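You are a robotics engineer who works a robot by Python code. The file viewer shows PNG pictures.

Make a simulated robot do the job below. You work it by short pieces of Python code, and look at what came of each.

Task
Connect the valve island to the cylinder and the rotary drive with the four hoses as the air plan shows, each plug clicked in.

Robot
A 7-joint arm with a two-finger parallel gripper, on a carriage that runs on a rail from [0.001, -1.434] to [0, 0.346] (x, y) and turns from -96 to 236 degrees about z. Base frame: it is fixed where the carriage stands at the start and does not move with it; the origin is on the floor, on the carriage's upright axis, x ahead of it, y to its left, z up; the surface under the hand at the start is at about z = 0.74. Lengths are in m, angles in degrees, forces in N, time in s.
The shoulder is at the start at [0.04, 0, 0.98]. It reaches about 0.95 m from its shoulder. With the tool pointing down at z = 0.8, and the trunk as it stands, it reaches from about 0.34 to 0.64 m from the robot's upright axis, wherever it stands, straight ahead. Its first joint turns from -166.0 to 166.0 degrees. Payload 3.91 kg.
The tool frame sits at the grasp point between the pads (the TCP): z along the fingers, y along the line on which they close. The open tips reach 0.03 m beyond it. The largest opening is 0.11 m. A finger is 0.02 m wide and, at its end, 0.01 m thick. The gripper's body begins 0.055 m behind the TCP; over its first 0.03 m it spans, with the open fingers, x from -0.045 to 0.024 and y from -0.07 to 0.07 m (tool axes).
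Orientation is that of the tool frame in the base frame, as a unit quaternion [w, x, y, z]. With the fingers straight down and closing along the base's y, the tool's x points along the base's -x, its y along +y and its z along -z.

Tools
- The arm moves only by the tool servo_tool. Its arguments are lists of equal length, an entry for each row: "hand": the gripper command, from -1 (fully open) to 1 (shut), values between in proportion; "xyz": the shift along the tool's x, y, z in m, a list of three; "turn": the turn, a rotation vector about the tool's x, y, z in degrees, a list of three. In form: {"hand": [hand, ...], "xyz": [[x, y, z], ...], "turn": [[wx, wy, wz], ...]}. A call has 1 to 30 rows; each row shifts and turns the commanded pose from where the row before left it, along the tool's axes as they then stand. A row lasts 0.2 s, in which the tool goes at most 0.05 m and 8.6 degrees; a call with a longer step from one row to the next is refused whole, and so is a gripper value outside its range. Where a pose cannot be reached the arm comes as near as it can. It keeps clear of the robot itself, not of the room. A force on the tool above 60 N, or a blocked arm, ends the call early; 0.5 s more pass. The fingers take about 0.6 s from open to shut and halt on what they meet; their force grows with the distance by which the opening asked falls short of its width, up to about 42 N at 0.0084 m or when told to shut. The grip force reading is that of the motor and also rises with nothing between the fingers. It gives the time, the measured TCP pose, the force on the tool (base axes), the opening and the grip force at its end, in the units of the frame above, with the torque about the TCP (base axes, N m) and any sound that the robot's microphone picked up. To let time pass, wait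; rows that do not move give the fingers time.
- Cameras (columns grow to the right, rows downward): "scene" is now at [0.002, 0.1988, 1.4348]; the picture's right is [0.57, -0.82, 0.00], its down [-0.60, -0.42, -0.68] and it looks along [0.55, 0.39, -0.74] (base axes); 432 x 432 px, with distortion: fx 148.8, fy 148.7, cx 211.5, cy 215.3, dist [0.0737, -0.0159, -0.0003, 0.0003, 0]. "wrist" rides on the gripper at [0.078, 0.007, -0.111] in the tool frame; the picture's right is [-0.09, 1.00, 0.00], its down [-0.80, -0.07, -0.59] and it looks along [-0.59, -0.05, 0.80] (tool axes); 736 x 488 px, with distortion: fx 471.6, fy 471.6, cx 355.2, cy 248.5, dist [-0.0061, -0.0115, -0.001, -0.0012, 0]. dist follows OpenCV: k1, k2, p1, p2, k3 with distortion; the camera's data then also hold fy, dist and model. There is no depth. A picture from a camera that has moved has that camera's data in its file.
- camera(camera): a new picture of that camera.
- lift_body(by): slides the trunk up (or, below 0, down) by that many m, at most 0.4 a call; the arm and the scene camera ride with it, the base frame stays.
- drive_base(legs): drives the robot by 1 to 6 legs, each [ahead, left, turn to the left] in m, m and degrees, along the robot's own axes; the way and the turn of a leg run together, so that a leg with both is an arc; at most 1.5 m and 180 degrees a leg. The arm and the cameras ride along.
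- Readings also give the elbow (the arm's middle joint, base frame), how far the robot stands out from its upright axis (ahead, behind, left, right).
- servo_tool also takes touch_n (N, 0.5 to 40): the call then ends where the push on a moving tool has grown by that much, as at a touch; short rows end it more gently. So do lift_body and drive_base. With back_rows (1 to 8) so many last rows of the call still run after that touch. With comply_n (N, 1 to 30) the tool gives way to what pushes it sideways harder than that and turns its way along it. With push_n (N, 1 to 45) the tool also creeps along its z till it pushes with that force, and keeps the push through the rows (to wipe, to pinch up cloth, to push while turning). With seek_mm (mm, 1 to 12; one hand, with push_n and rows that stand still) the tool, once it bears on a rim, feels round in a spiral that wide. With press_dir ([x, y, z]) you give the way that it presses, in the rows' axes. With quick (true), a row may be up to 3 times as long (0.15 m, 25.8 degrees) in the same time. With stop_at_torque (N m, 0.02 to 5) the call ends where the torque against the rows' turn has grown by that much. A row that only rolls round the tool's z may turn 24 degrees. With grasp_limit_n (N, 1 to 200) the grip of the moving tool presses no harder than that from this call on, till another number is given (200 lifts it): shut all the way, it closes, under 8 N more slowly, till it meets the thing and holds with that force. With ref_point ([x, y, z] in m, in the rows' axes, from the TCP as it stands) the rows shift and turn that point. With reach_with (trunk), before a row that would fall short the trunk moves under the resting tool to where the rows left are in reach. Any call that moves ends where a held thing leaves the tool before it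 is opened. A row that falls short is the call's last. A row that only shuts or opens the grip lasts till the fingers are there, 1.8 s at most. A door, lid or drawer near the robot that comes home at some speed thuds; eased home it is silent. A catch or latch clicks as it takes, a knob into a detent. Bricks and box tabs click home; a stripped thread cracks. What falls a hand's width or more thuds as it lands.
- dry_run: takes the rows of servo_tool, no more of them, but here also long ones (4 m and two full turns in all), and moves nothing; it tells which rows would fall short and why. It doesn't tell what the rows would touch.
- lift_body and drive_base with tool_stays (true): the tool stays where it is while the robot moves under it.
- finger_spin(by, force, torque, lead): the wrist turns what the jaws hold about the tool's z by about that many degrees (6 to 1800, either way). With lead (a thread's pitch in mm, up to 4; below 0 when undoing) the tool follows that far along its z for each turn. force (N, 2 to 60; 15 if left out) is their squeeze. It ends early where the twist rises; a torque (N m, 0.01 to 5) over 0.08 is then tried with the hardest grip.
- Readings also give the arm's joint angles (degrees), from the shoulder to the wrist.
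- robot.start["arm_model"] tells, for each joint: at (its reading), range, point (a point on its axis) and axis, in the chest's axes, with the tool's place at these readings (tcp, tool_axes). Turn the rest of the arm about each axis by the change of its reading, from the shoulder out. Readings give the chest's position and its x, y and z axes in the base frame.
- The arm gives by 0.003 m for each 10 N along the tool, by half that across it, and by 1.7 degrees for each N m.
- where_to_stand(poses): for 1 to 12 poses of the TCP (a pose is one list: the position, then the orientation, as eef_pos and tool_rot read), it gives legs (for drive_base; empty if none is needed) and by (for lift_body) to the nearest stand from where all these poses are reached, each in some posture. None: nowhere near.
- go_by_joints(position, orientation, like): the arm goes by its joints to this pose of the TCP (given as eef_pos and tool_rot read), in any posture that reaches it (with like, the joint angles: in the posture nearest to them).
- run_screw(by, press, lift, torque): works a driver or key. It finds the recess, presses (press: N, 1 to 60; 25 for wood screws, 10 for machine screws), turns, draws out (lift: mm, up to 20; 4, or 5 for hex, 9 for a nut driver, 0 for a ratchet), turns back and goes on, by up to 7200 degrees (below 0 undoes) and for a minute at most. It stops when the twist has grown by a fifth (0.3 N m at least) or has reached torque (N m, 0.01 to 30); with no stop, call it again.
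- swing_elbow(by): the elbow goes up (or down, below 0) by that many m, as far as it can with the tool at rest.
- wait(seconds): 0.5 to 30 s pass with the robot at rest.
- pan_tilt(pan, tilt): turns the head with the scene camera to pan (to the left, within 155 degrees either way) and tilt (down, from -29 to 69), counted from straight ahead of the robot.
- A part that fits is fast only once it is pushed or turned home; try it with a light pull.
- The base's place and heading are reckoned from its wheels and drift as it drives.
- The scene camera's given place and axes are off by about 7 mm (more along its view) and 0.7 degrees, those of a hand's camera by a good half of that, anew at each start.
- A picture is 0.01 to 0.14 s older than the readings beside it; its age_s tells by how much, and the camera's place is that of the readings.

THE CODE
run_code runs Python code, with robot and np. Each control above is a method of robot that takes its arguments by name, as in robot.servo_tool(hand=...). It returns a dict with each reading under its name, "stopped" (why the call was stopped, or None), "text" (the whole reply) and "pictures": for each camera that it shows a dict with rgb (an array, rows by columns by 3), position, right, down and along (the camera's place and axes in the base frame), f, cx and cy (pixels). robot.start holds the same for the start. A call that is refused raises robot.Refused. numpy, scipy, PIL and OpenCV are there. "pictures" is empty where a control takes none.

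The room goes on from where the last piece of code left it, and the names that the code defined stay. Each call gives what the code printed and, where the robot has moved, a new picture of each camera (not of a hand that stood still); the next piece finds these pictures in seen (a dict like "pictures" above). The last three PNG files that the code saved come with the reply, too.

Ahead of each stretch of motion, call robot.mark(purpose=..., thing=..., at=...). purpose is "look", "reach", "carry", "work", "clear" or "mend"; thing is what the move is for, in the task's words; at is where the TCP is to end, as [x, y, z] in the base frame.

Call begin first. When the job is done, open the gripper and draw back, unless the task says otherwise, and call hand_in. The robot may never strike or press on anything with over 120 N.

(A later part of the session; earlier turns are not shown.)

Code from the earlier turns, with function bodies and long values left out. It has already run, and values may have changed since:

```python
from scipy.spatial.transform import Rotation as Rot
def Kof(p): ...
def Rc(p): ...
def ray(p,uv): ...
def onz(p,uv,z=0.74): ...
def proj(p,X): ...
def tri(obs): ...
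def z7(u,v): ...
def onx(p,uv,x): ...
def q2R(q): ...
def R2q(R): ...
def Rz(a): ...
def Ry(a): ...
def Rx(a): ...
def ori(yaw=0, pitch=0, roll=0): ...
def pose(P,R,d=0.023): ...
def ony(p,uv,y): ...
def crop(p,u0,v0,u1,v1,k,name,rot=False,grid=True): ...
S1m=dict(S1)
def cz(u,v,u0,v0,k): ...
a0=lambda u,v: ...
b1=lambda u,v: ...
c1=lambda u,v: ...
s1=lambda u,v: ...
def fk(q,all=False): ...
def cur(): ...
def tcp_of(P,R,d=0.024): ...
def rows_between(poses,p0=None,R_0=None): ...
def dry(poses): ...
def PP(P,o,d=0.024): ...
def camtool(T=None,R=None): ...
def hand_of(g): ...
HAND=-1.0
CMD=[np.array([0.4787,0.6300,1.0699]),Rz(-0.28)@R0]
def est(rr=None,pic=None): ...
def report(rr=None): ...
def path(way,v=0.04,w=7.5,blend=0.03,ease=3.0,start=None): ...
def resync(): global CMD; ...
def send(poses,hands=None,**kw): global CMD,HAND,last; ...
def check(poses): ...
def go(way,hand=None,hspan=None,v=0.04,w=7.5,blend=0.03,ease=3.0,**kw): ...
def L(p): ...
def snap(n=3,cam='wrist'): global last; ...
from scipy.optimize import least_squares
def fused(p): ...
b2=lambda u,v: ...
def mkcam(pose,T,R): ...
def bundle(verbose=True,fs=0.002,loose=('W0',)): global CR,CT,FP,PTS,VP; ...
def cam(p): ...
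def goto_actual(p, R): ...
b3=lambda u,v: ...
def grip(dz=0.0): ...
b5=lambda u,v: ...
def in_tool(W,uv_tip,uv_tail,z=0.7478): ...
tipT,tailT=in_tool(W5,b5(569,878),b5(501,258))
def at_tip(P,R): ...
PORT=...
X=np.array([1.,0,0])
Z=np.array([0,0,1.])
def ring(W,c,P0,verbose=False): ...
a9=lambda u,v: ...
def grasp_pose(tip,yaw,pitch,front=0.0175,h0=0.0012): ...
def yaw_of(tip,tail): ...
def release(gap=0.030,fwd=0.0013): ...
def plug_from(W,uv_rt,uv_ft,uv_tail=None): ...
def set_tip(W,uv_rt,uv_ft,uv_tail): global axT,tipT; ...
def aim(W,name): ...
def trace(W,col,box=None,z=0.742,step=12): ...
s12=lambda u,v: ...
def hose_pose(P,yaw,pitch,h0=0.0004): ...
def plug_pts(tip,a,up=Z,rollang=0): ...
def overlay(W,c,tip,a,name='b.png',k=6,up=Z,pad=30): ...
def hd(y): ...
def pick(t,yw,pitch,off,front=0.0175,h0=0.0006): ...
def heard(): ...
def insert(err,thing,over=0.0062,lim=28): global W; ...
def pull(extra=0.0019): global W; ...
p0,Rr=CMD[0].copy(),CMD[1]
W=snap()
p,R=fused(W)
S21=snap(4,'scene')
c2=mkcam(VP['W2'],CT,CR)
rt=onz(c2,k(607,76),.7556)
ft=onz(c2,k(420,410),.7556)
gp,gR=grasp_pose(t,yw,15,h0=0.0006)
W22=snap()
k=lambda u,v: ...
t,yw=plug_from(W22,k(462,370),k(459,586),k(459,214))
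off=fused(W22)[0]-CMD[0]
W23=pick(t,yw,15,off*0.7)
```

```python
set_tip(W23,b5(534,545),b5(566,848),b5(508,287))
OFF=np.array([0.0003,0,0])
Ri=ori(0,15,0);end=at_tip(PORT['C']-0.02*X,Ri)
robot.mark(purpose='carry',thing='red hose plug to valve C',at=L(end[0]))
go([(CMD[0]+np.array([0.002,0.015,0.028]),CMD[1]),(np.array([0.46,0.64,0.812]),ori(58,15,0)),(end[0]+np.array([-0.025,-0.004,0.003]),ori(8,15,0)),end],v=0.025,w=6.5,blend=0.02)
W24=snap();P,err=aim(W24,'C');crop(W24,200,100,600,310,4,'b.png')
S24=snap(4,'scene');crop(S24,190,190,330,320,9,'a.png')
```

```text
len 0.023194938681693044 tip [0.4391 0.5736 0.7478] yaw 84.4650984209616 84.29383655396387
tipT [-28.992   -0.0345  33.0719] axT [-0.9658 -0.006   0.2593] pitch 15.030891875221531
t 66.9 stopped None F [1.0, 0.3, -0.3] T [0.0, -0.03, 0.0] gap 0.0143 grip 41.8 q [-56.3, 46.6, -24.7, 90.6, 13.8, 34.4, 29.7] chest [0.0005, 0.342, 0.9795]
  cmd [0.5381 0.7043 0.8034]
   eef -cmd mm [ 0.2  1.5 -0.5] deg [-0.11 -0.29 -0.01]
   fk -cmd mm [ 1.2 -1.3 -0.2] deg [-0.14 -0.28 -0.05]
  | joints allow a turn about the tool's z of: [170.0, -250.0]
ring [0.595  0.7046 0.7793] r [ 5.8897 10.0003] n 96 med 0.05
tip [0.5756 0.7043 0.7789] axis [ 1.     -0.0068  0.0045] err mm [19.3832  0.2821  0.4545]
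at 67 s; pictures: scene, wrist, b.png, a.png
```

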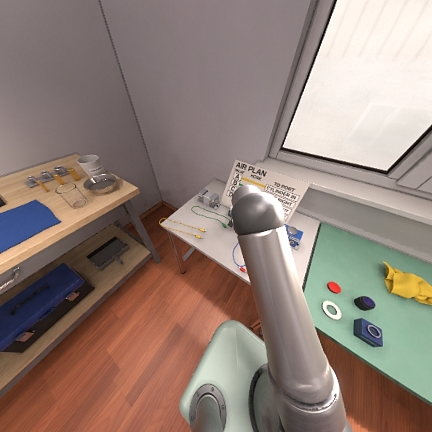

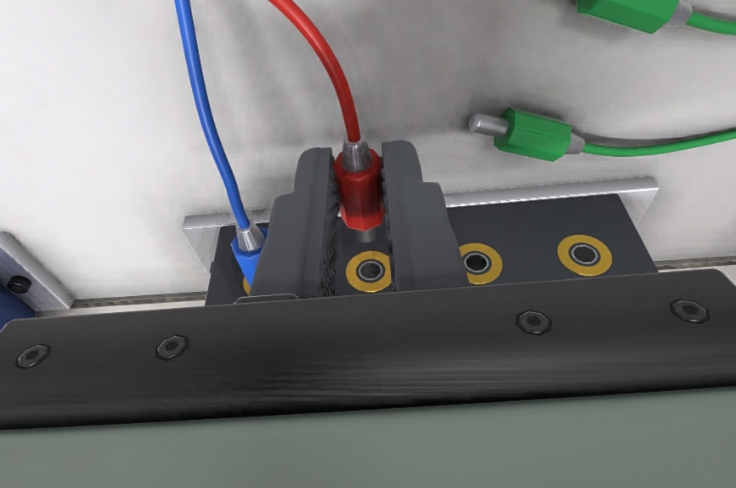

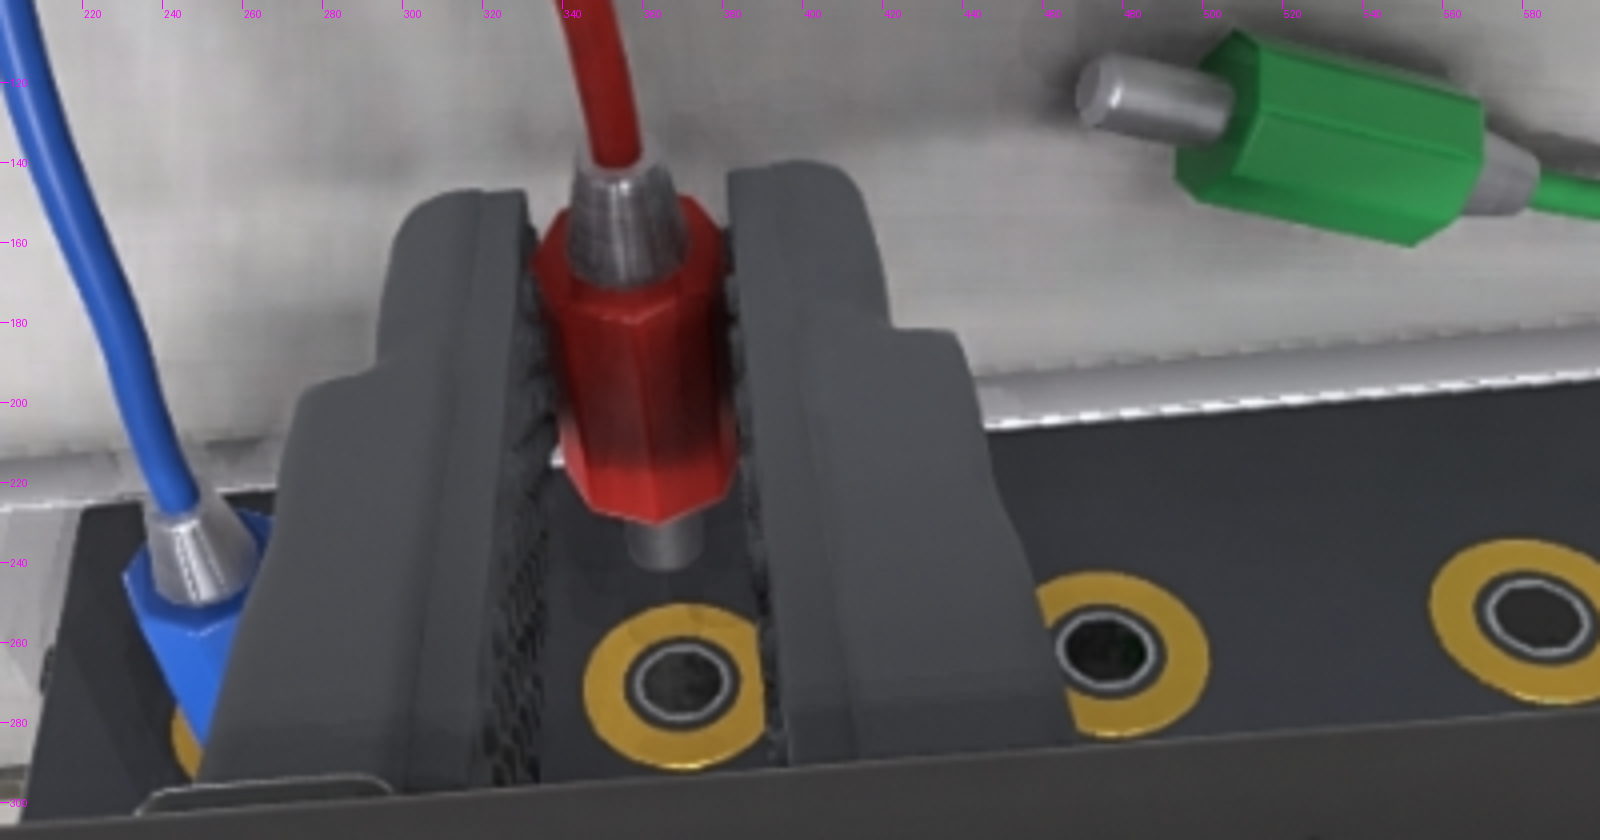

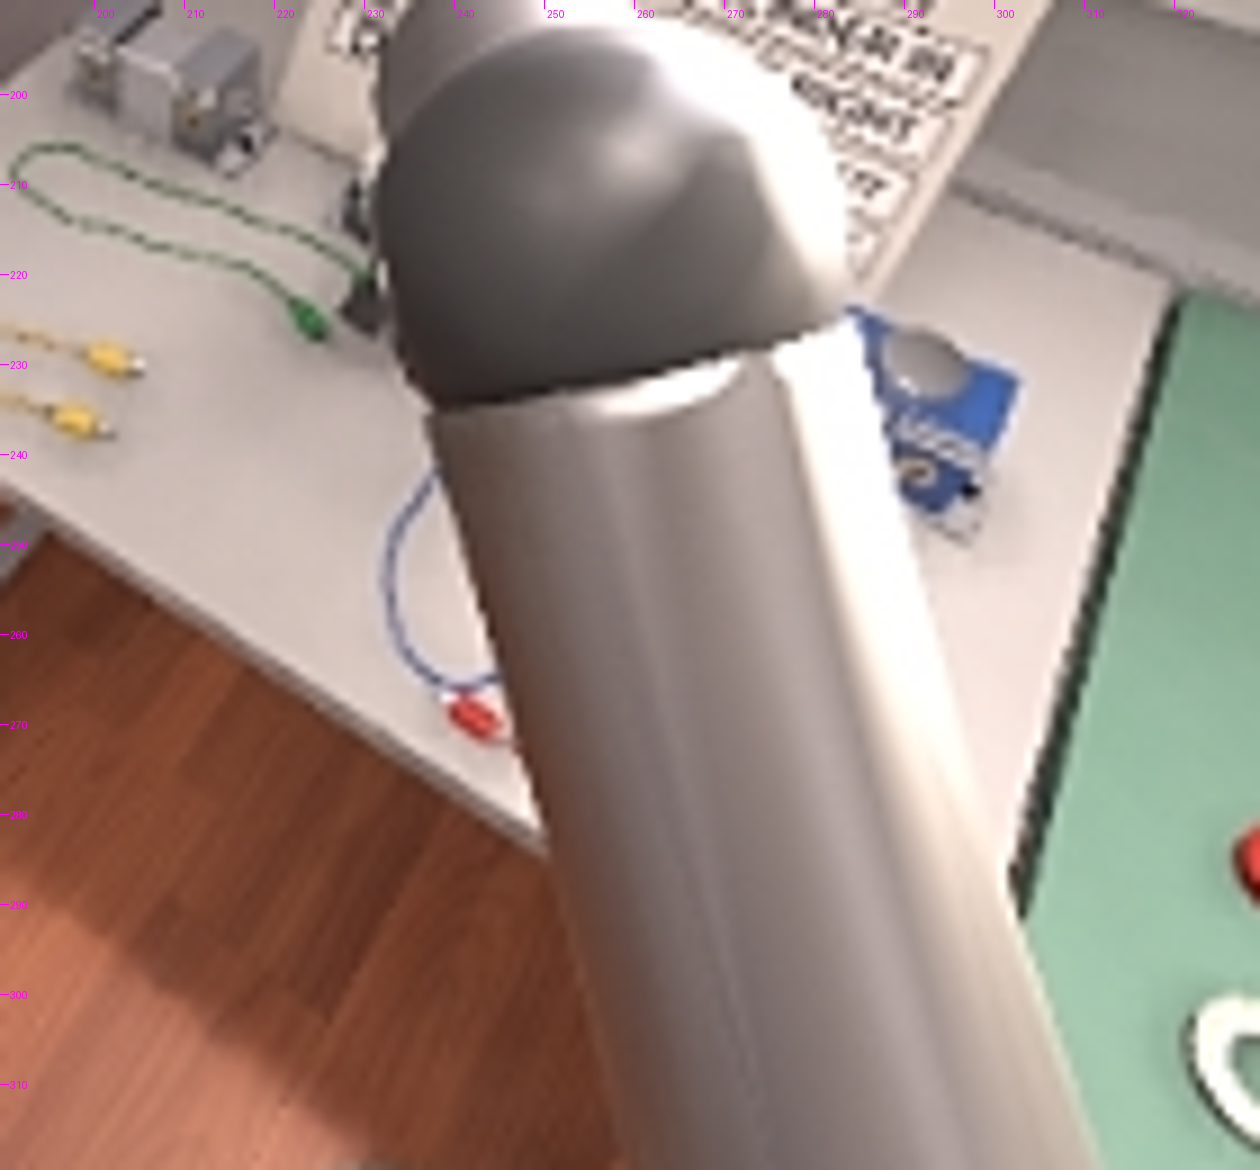

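```python
h=insert(err,'red hose plug into valve C')
if h: pull(0.0026)
S25=snap(4,'scene');crop(S25,190,190,330,320,9,'a.png')
```

```text
t 70.5 stopped None F [-18.0, -4.6, 2.5] T [-0.07, 0.25, -0.07] gap 0.0143 grip 42.1 q [-52.2, 50.0, -23.5, 82.9, 14.0, 39.2, 28.1] chest [-0.001, 0.3438, 0.9798]
  cmd [0.5775 0.7046 0.8039]
   eef -cmd mm [-6.3  0.8  0.7] deg [-0.21  0.86 -0.14]
   fk -cmd mm [-4.5 -1.5 -0.6] deg [-0.41  0.89 -0.19]
  | joints allow a turn about the tool's z of: [170.0, -240.0]
  | heard: snap
tip [0.6085 0.7039 0.7791]
t 72.1 stopped None F [3.4, -0.4, -1.8] T [-0.02, -0.03, 0.03] gap 0.0143 grip 41.7 q [-52.7, 49.4, -23.7, 84.2, 13.9, 37.4, 28.3] chest [0.0001, 0.3435, 0.9802]
  cmd [0.5697 0.7046 0.8039]
   eef -cmd mm [1.1 0.6 0.2] deg [ 0.   -0.29  0.  ]
   fk -cmd mm [ 2.1 -1.4  0.4] deg [ 0.04 -0.22 -0.13]
  | mean force: [2.87, 1.14, -0.71]
  | joints allow a turn about the tool's z of: [170.0, -250.0]
tip after pull [0.6078 0.7042 0.7799]
at 72 s; pictures: scene, wrist, b.png, c.png, a.png
```

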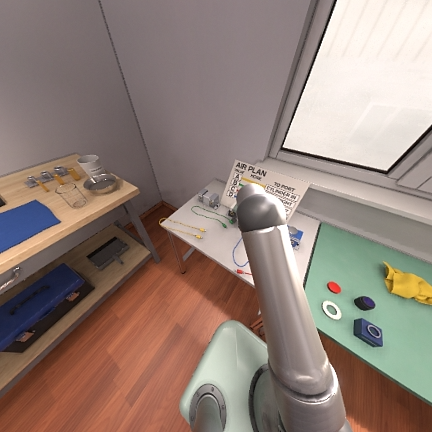

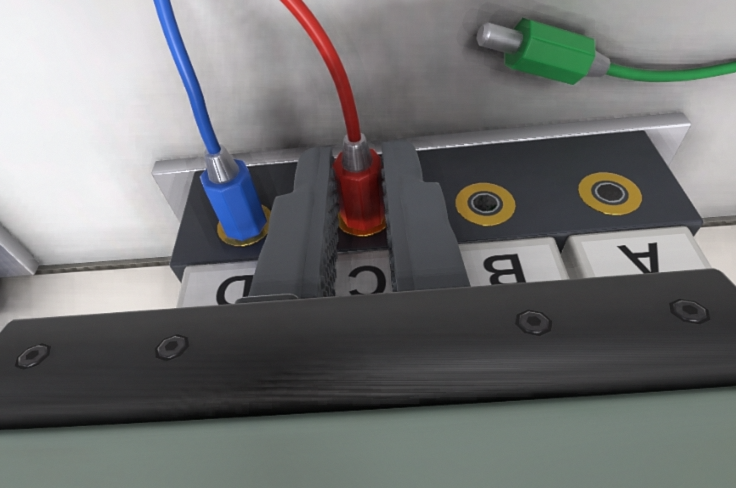

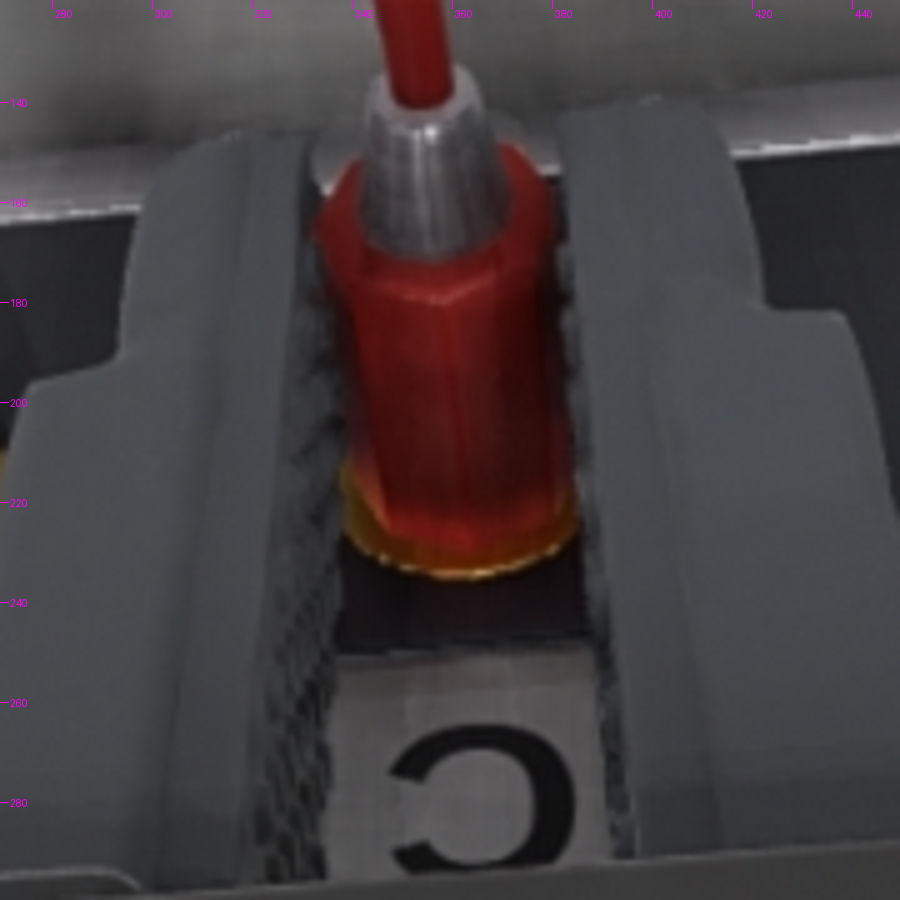

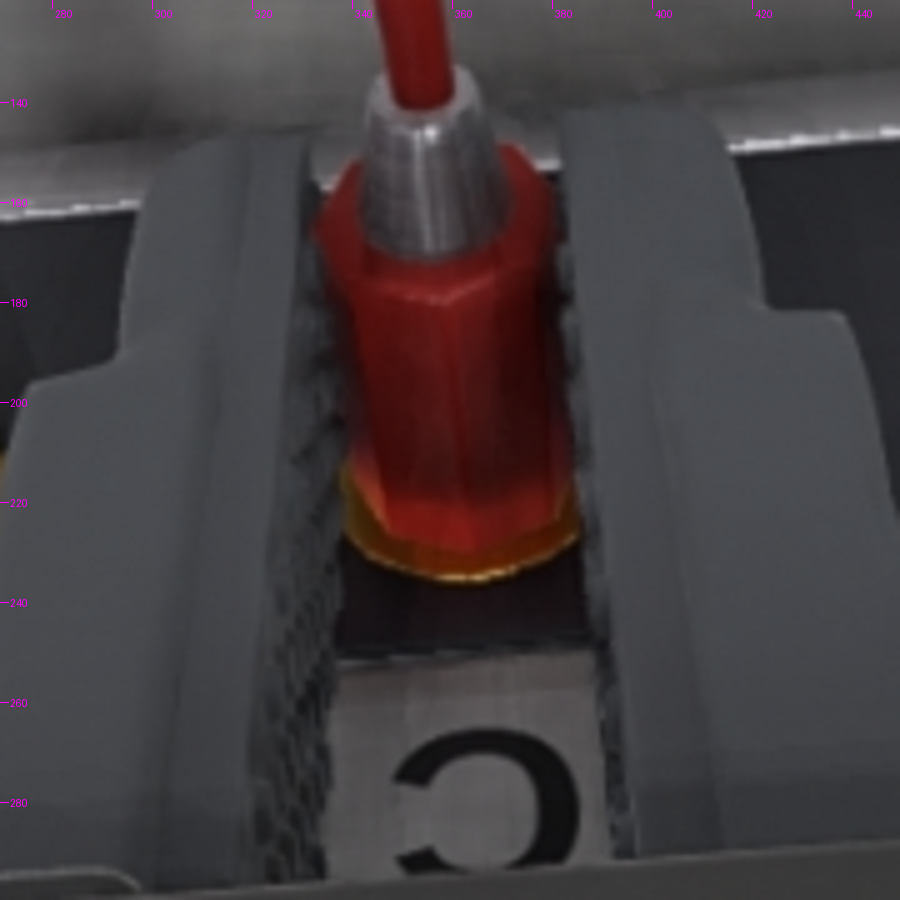

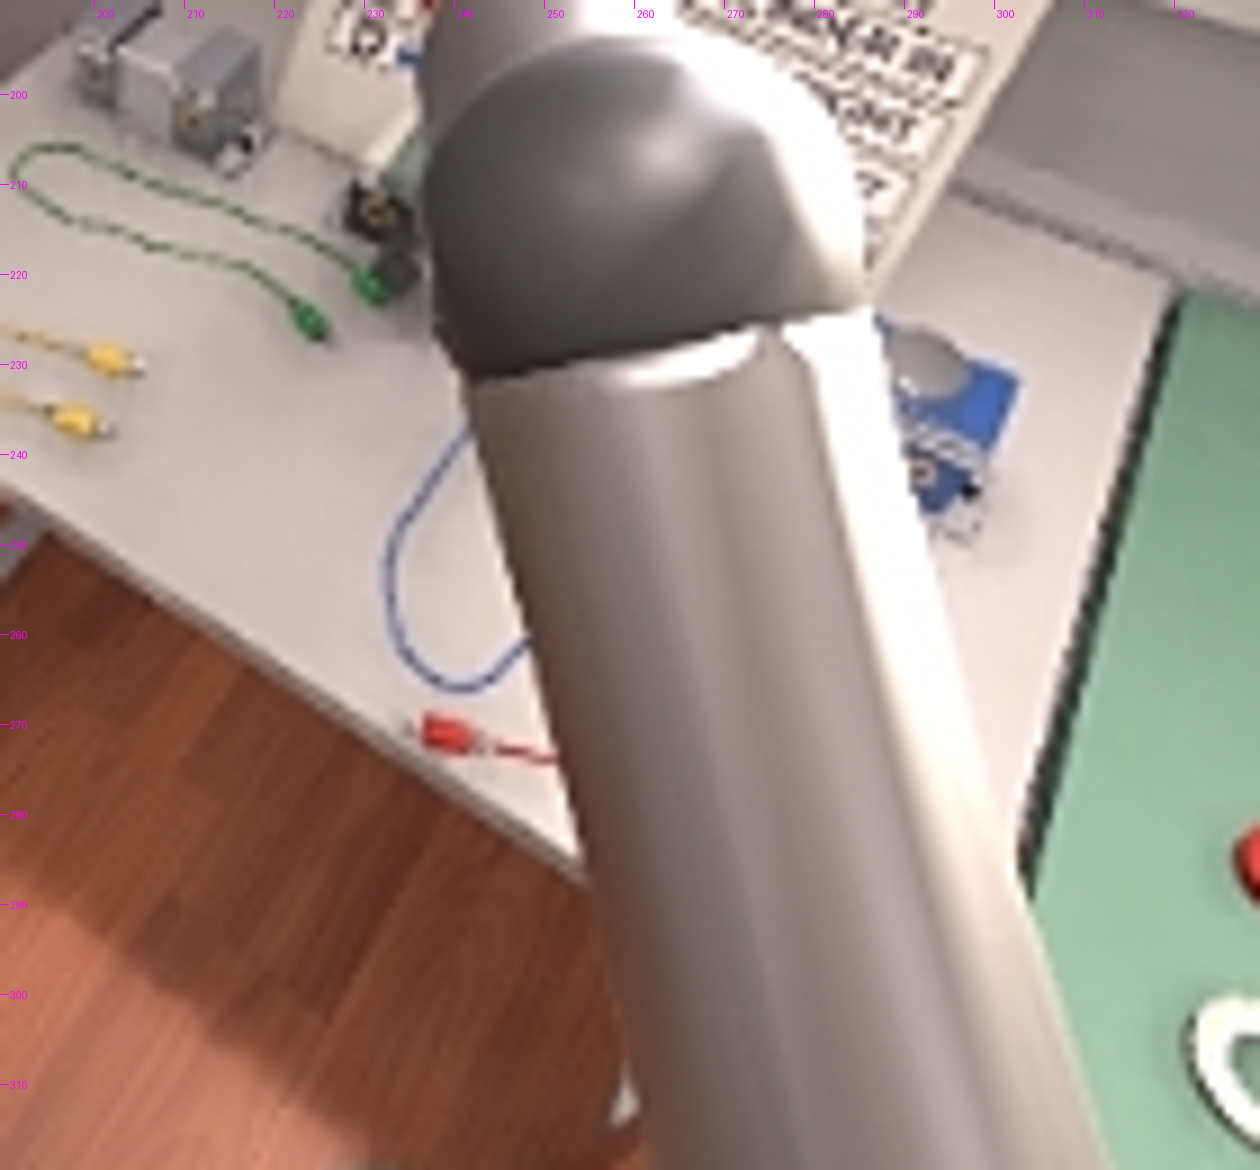

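```python
s9=lambda u,v: cz(u,v,190,190,9)
c24=cam(W24);k=lambda u,v: cz(u,v,200,100,4)
g1t,g1y=plug_from(W24,k(1450,222),k(1225,172)) if 0 else (None,None)
g1tip=onz(c24,k(1097,93),.7478);g1tail=onz(c24,k(1532,184),.7478);print('g1',g1tip,g1tail,yaw_of(g1tip,g1tail))
known=[(PORT['A'],s9(377,211)),(PORT['B'],s9(434,238)),(PORT['C'],s9(492,264)),(PORT['R'],s9(917,469)),(np.array([.6244,.6281,.751]),s9(608,320)),(np.array([.595,.9424,.778]),s9(192,118)),(np.array([.436,.548,.7478]),s9(609,603)),(g1tip+(g1tail-g1tip)*.55,s9(371,286))]
def scam(x,S=S21):
    c=dict(S);R=Rot.from_rotvec(x[3:]).as_matrix()@Rc(S);c.update(position=S['position']+x[:3],right=R[:,0],down=R[:,1],along=R[:,2]);return c
so=least_squares(lambda x:np.r_[np.concatenate([(proj(scam(x),P)[0]-uv)/.3 for P,uv in known]),x[:3]/.008,x[3:]/np.radians(.7)],np.zeros(6),x_scale=1e-3)
SX=so.x;print(SX[:3]*1e3,np.degrees(SX[3:]),np.round(so.fun[:16]*.3,2))
sc=lambda S: scam(SX,S)
c=sc(S25)
for n,uv,z in [('r2 body',(447,734),.7478),('r2 tip',(405,727),.7478),('r2 tail',(492,745),.7478),('hose',(550,758),.743),('edge',(400,750),.74),('edge',(560,865),.74),('OUT',(97,72),.779),('y1',(112,358),.7478),('y2',(76,422),.7478),('g2',(308,319),.7478),('blue',(460,688),.742),('blue',(388,580),.742)]: print(n,onz(c,s9(*uv),z))
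print('OUT',onx(c,s9(97,72),.595))
crop(S25,225,258,260,285,30,'a.png')
```

```text
g1 [0.5515 0.747  0.7478] [0.5668 0.7904 0.7478] -109.47588979134582
[ 5.1902 -2.7702 -1.9044] [-0.6939 -0.4857  0.1498] [ 0.14 -0.03 -0.03 -0.05 -0.07  0.14 -0.15  0.11  0.26 -0.3  -0.04  0.33  0.09  0.01 -0.14 -0.2 ]
r2 body [0.3183 0.5869 0.7478]
r2 tip [0.3088 0.6061 0.7478]
r2 tail [0.3267 0.5657 0.7478]
hose [0.3403 0.5391 0.743 ]
edge [0.3003 0.6033 0.74  ]
edge [0.2972 0.5139 0.74  ]
OUT [0.596 1.029 0.779]
y1 [0.4093 0.8734 0.7478]
y2 [0.3576 0.8615 0.7478]
g2 [0.5096 0.7884 0.7478]
blue [0.3468 0.593  0.742 ]
blue [0.3792 0.6546 0.742 ]
OUT [0.595  1.0282 0.7801]
at 72 s; pictures: a.png
```

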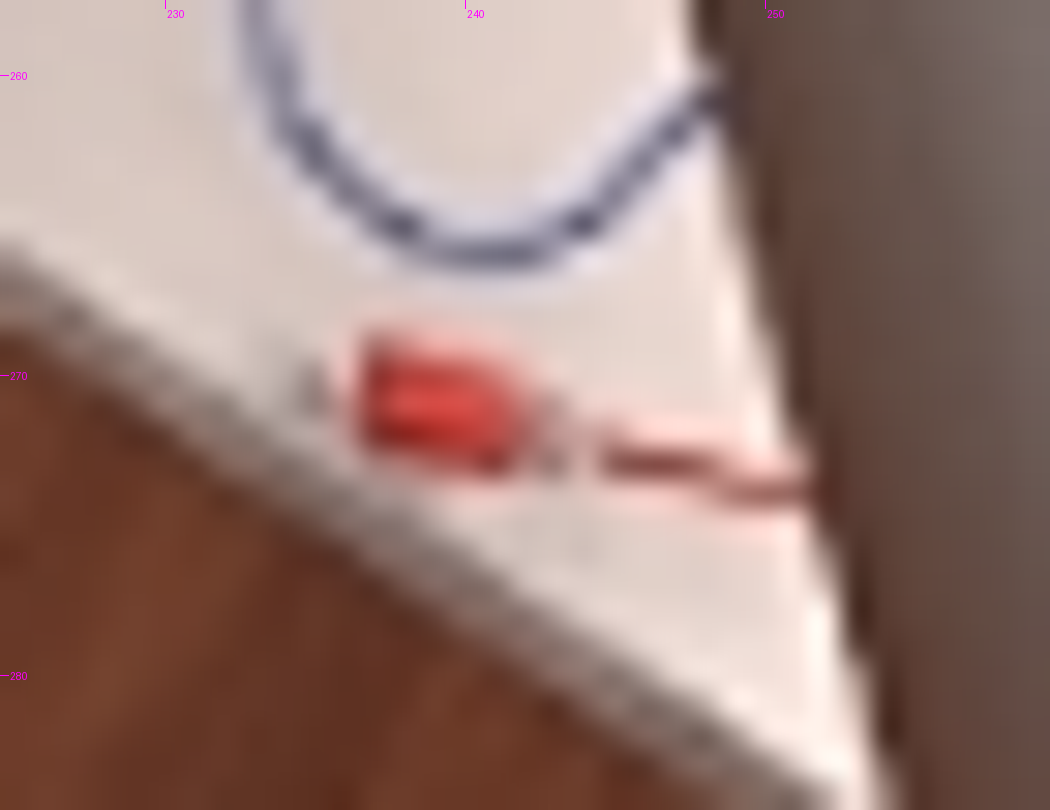

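```python
PORT['OUT']=np.array([.595,1.029,.779])
SH=np.array([0.04,0.3428,0.98])
def tipT_for(pitch,front=0.0175,h0=0.0006):
    p,R=grasp_pose((0,0,0),0,pitch,front,h0);return R.T@(np.array([0,0,.7478])-p)
def body_pts():
    g=np.array(np.meshgrid(np.linspace(-.045,.024,8),np.linspace(-.07,.07,15),np.linspace(-.085,-.055,3))).reshape(3,-1).T
    g2=np.array(np.meshgrid(np.linspace(-.05,.04,8),np.linspace(-.075,.075,15),np.linspace(-.125,-.085,3))).reshape(3,-1).T
    return np.vstack([g,g2])
def boxd(P,lo,hi): return np.linalg.norm(np.maximum(np.maximum(np.array(lo)-P,P-np.array(hi)),0),axis=1).min()
for nm in('OUT','IN'):
  for pitch,roll in ([(25,35),(28,33),(30,30),(30,35),(33,30),(35,28),(35,33)] if nm=='OUT' else [(15,20),(20,15),(20,20),(25,12),(25,18),(30,10)]):
    R=ori(0,pitch,roll);tt=tipT_for(pitch);p=PORT[nm]+0.014*X-R@tt;B=p+body_pts()@R.T
    wr=p-0.205*R[:,2]+0.006*X
    print(nm,pitch,roll,'reach',np.linalg.norm(wr-SH).round(3),'cyl',boxd(B,(.595,.922,.74),(.655,1.05,.822)).round(3),'island',boxd(B,(.595,.64,.74),(.655,.81,.82)).round(3),'lowest',B[:,2].min().round(3))
```

```text
OUT 25 35 reach 0.723 cyl 0.008 island 0.086 lowest 0.791
OUT 28 33 reach 0.723 cyl 0.013 island 0.093 lowest 0.792
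OUT 30 30 reach 0.728 cyl 0.016 island 0.1 lowest 0.795
OUT 30 35 reach 0.716 cyl 0.016 island 0.091 lowest 0.788
OUT 33 30 reach 0.724 cyl 0.021 island 0.102 lowest 0.793
OUT 35 28 reach 0.727 cyl 0.025 island 0.107 lowest 0.794
OUT 35 33 reach 0.716 cyl 0.024 island 0.099 lowest 0.786
IN 15 20 reach 0.715 cyl 0.038 island 0.041 lowest 0.822
IN 20 15 reach 0.717 cyl 0.042 island 0.05 lowest 0.826
IN 20 20 reach 0.703 cyl 0.042 island 0.041 lowest 0.819
IN 25 12 reach 0.715 cyl 0.046 island 0.057 lowest 0.827
IN 25 18 reach 0.698 cyl 0.045 island 0.046 lowest 0.818
IN 30 10 reach 0.711 cyl 0.05 island 0.063 lowest 0.825
at 72 s; pictures: none, as the robot has not moved
```

```python
t=np.array([0.308,0.609,.7478]);yw=114
gp,gR=grasp_pose(t,yw,30,h0=0.0006)
way=[(CMD[0]+np.array([-0.012,0,0.04]),CMD[1]),(gp+np.array([0.03,0.012,0.06]),ori(yw-14,28,0)),(gp+Z*0.024,gR)]
print(check(path(way,v=0.035,blend=0.025)[0]))
robot.mark(purpose='clear',thing='red hose plug in valve C',at=L(CMD[0]+np.array([-0.012,0,0.04])))
release(0.028,fwd=0.0016)
robot.mark(purpose='reach',thing='second red hose plug',at=L(gp))
go(way,v=0.035,blend=0.025)
W26=snap();crop(W26,250,40,490,300,4,'a.png');overlay(W26,cam(W26),t,hd(yw),k=6)
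S26=snap(4,'scene');crop(S26,190,190,330,320,9,'c.png')
```

```text
every row is in reach
released gap 0.0282 [0.3, -0.9, 0.2] []
t 77.4 stopped None F [0.1, -0.8, 0.1] T [-0.02, -0.02, 0.02] gap 0.0282 grip 0.0 q [22.1, 38.9, 51.7, 135.0, 0.9, 19.1, -92.1] chest [-0.0, 0.3435, 0.9804]
  cmd [0.3247 0.5714 0.7956]
   eef -cmd mm [0.1 1.4 0.3] deg [-0.09 -0.04 -0.26]
   fk -cmd mm [ 0.9 -0.4  0.1] deg [-0.15 -0.11 -0.38]
  | joints allow a turn about the tool's z of: [320.0, -140.0]
at 77 s; pictures: scene, wrist, a.png, b.png, c.png
```

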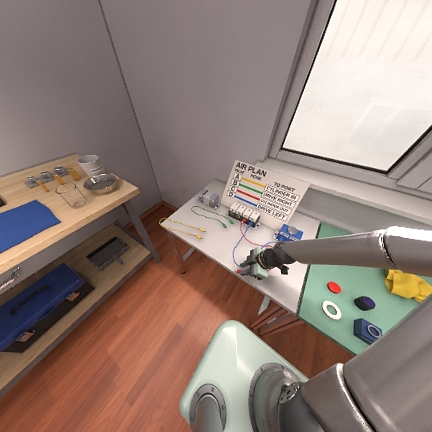

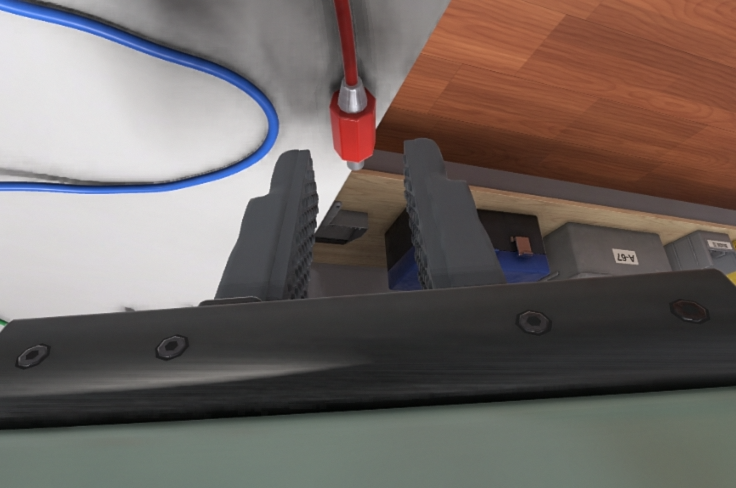

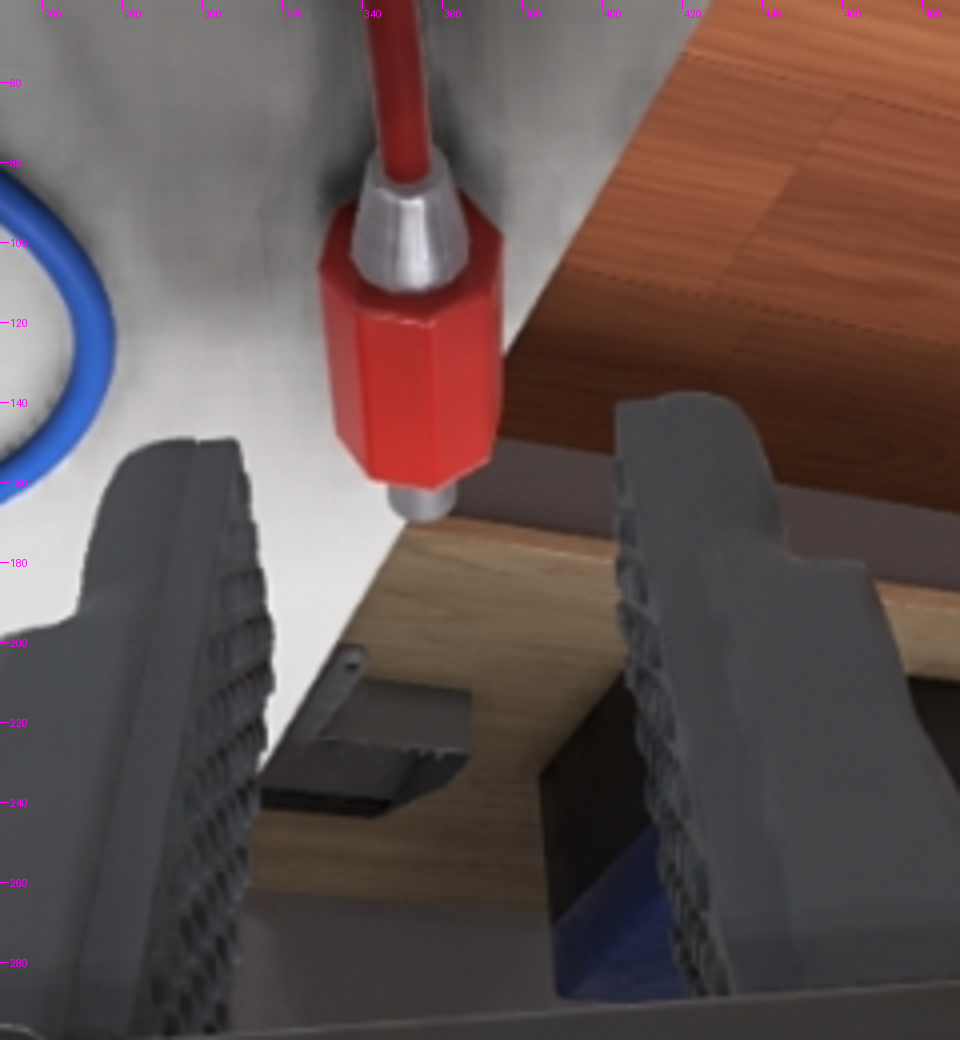

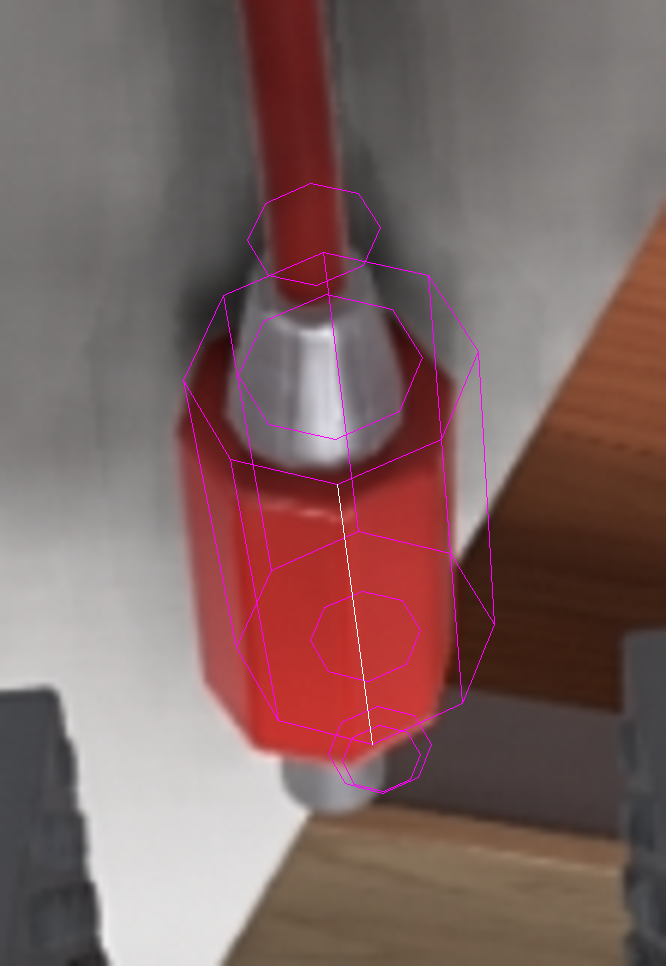

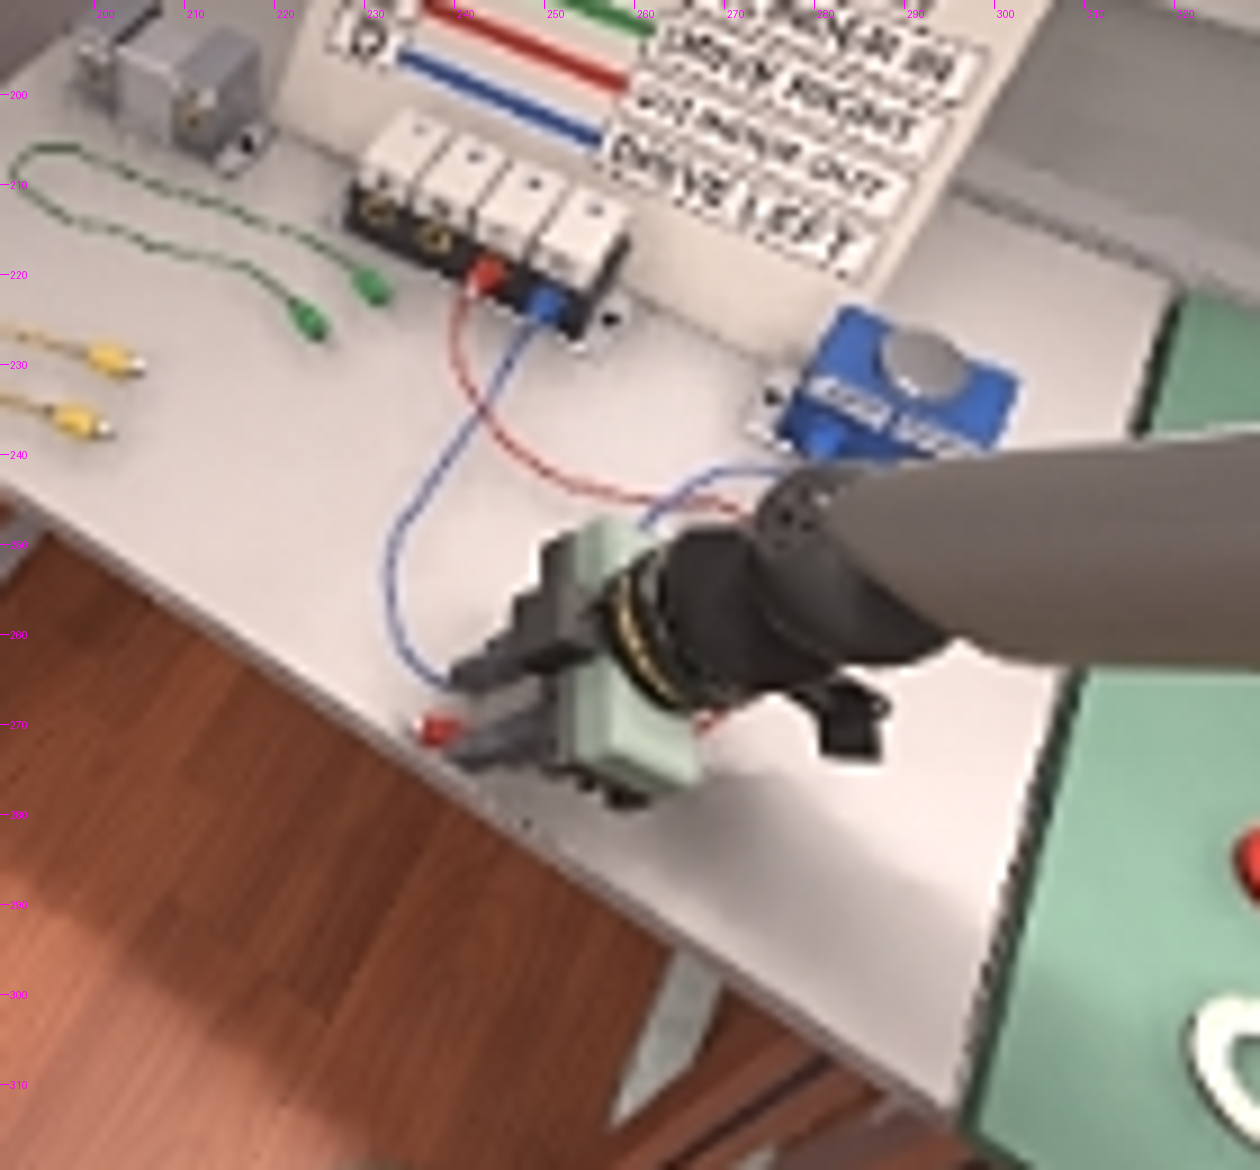

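```python
def fit_plug(W,col,tip0,yaw0,show='b.png',box=None):
    """fit x,y,yaw,roll of the body on the table to its coloured silhouette"""
    c=cam(W) if 'cmd' in W else W
    rgb=W['rgb'].astype(float);r_,g_,b_=rgb[...,0],rgb[...,1],rgb[...,2]
    ch={'red':r_-np.maximum(g_,b_)*1.9,'blue':b_-r_*1.5,'green':g_-r_*1.4,'yellow':(r_+g_)/2-b_*1.7}[col]
    m=(ch>0).astype(np.uint8)
    return m
k=lambda u,v: cz(u,v,250,40,4)
c=cam(W26)
fl,frr=onz(c,k(336,432),.7478),onz(c,k(499,428),.7478);rl,rr=onz(c,k(319,268),.7478),onz(c,k(503,240),.7478)
print(fl,frr,rl,rr)
t=onz(c,k(422,493),.7478);e=onz(c,k(405,168),.7478);print(t,e,np.linalg.norm(t-e),yaw_of(t,e))
yw=yaw_of(t,e);t=e+hd(yw)*0.0465
overlay(W26,c,t,hd(yw),k=6)
c=sc(S1m)
pts=np.array([onz(c,s1(*uv),.742) for uv in [(893,873),(960,915),(1050,975),(1140,1030),(1230,1080),(1300,1115),(1340,1160),(1345,1195),(1310,1226),(1270,1212),(1200,1170),(1120,1120),(1030,1055),(960,1015),(862,945)]])
print('red len',np.linalg.norm(np.diff(pts,axis=0),axis=1).sum(),pts[[0,7,-1]])
pts=np.array([onz(c,s1(*uv),.742) for uv in [(632,555),(560,522),(470,490),(400,455),(355,450),(330,475),(350,503),(420,525),(480,547),(535,555),(575,585)]])
print('green len',np.linalg.norm(np.diff(pts,axis=0),axis=1).sum())
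c=cam(W26);print('blue apex',onz(c,(277,125),.742),onz(c,(272,105),.742),onz(c,(270,145),.742),'edge',onz(c,(440,15),.74),onz(c,(330,215),.74))
```

```text
[0.3217 0.6037 0.7478] [0.307  0.599  0.7478] [0.3296 0.5822 0.7478] [0.316  0.5748 0.7478]
[0.3106 0.6111 0.7478] [0.3263 0.5694 0.7478] 0.04462901119305441 110.62859859800746
red len 0.5301132863605839 [[0.4398 0.5276 0.742 ]
 [0.4083 0.2782 0.742 ]
 [0.3857 0.5252 0.742 ]]
green len 0.5240464037627274
blue apex [0.3433 0.6035 0.742 ] [0.3469 0.5933 0.742 ] [0.3437 0.6162 0.742 ] edge [0.307  0.5449 0.74  ] [0.3037 0.6701 0.74  ]
at 77 s; pictures: b.png
```

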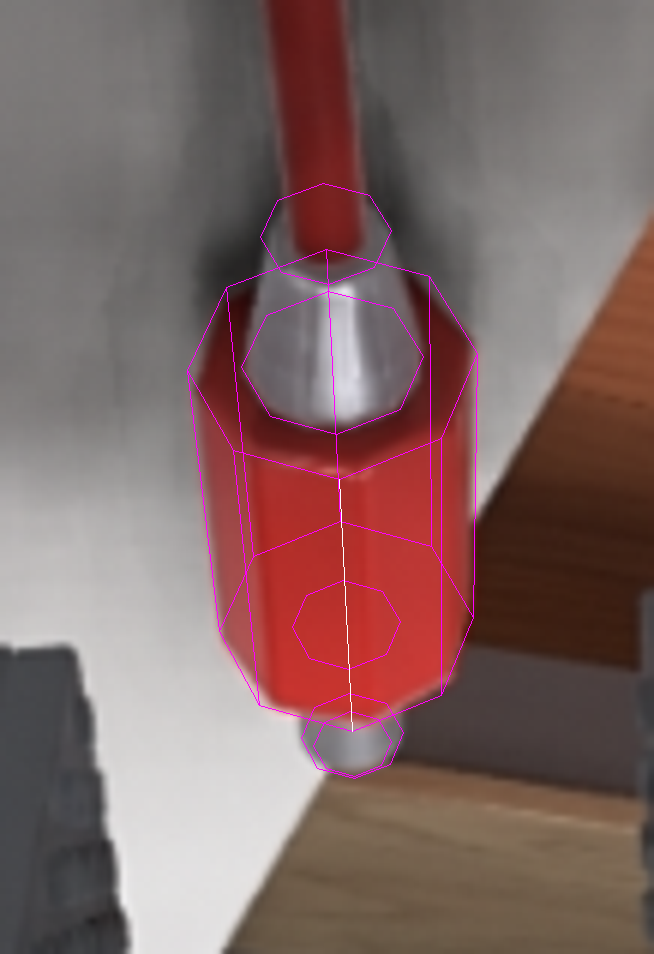

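```python
def pick(t,yw,pitch,off,front=0.0175,h0=0.0006,gap=None):
    gp,gR=grasp_pose(t,yw,pitch,front,h0)
    poses,fr=path([(gp-off+Z*0.012,gR),(gp-off,gR)] if (CMD[0]-gp)[2]>0.016 else [(gp-off,gR)],v=0.012,w=4,ease=2,blend=0.004)
    ha=HAND if gap is None else hand_of(gap);h1=max(ha,hand_of(0.020))
    send(poses+[poses[-1]]*4,[ha]*len(poses)+[(ha+h1)/2,h1,1,1]);report()
    W=snap();p,R=fused(W);print('low corner',(p+R@np.array([.01,0,.03]))[2],'tipT pred',R.T@(t-p)*1e3)
    crop(W,270,90,450,300,6,'b.png');return W
t=e+hd(yw)*0.046
off=fused(W26)[0]-CMD[0];print(off)
W27=pick(t,yw,30,off*0.7,front=0.0168,gap=0.024)
```

```text
[0.0003 0.0008 0.0001]
t 79.8 stopped None F [0.8, -0.1, 0.4] T [-0.02, 0.01, -0.01] gap 0.0145 grip 42.3 q [19.0, 42.0, 48.0, 135.6, 0.3, 13.6, -90.7] chest [-0.0001, 0.3435, 0.9804]
  cmd [0.3241 0.574  0.7715]
   eef -cmd mm [0.5 0.8 0.6] deg [-0.1   0.07  0.14]
   fk -cmd mm [ 0.5 -0.4 -0.9] deg [-0.12 -0.01  0.12]
  | mean force: [-0.05, 0.0, -0.02]
  | joints allow a turn about the tool's z of: [330.0, -150.0]
low corner 0.7402133217221484 tipT pred [-23.4491   0.3434  40.5168]
at 80 s; pictures: scene, wrist, b.png
```

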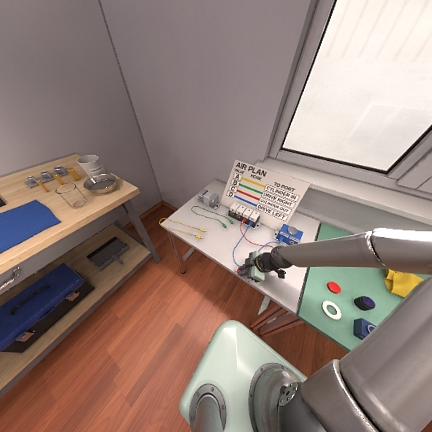

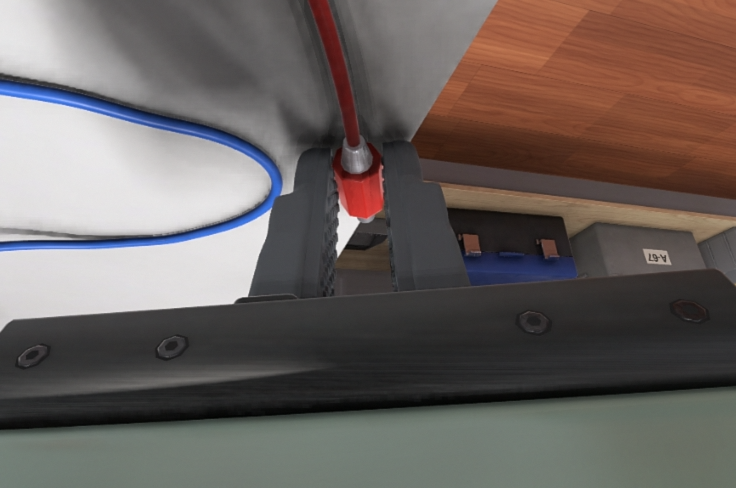

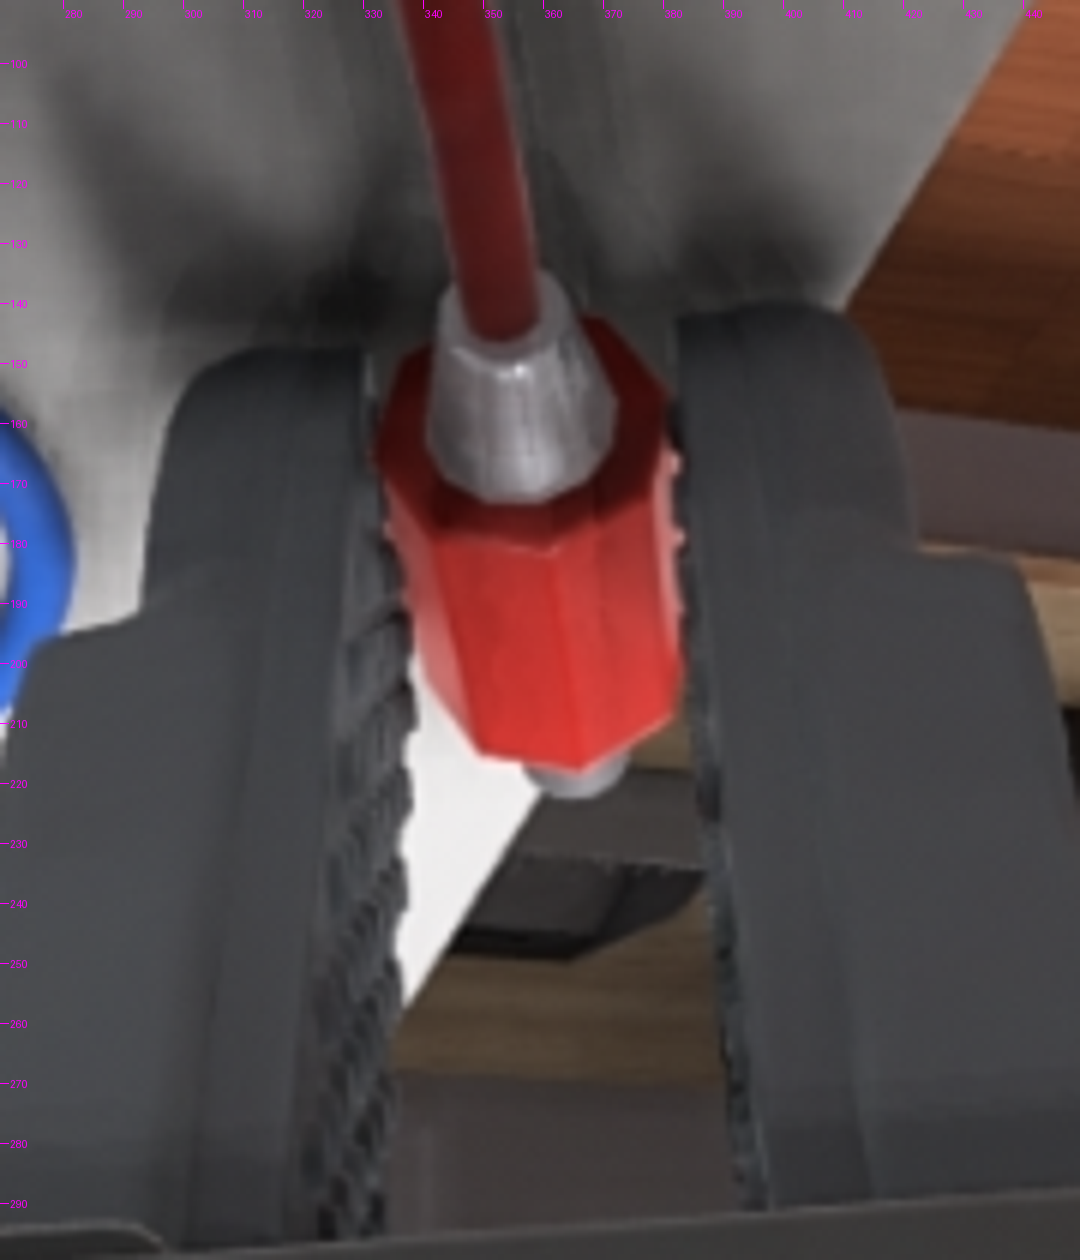

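```python
set_tip(W27,b5(545,550),b5(578,772),b5(500,315))
tipT[1]=-0.0001;axT[1]=0;axT/=np.linalg.norm(axT)
p,R=fused(W27);overlay(W27,cam(W27),p+R@tipT,R@axT,name='c.png',k=7)
Ri=ori(0,30,35);end=at_tip(PORT['OUT']-0.022*X,Ri);print(end[0])
robot.mark(purpose='carry',thing='red hose plug to CYLINDER OUT',at=L(end[0]))
w1=[(CMD[0]+np.array([0.006,0.005,0.035]),CMD[1]),(np.array([0.385,0.68,0.845]),ori(95,30,0)),(np.array([0.45,0.84,0.84]),ori(70,30,6))]
w2=[(np.array([0.50,0.975,0.815]),ori(22,30,28)),(end[0]+np.array([-0.012,-0.004,0.002]),ori(3,30,35)),end]
print(check(path(w1+w2,v=0.03)[0]))
go(w1,v=0.028,w=6,blend=0.03)
S28=snap(4,'scene');crop(S28,190,190,330,320,9,'a.png');W28=snap()
```

```text
len 0.024107921293051067 tip [0.3093 0.6126 0.7478] yaw 111.73903911498827 111.08770855969826
tipT [-23.8438   1.0609  40.7448] axT [-0.8663  0.0176  0.4992] pitch 29.949988365963854
[0.5317 1.0157 0.7982]
every row is in reach
t 83.2 stopped None F [-0.2, -0.6, -0.1] T [0.0, 0.0, -0.04] gap 0.0145 grip 41.6 q [-31.5, 42.2, 19.8, 94.1, 12.7, 20.9, -36.0] chest [-0.0001, 0.3436, 0.9804]
  cmd [0.45 0.84 0.84]
   eef -cmd mm [0.5 1.7 1.6] deg [-0.07 -0.17 -0.24]
   fk -cmd mm [ 1.7 -0.1  0.4] deg [-0.1  -0.11 -0.09]
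  | joints allow a turn about the tool's z of: [250.0, -190.0]
at 83 s; pictures: scene, wrist, c.png, a.png
```

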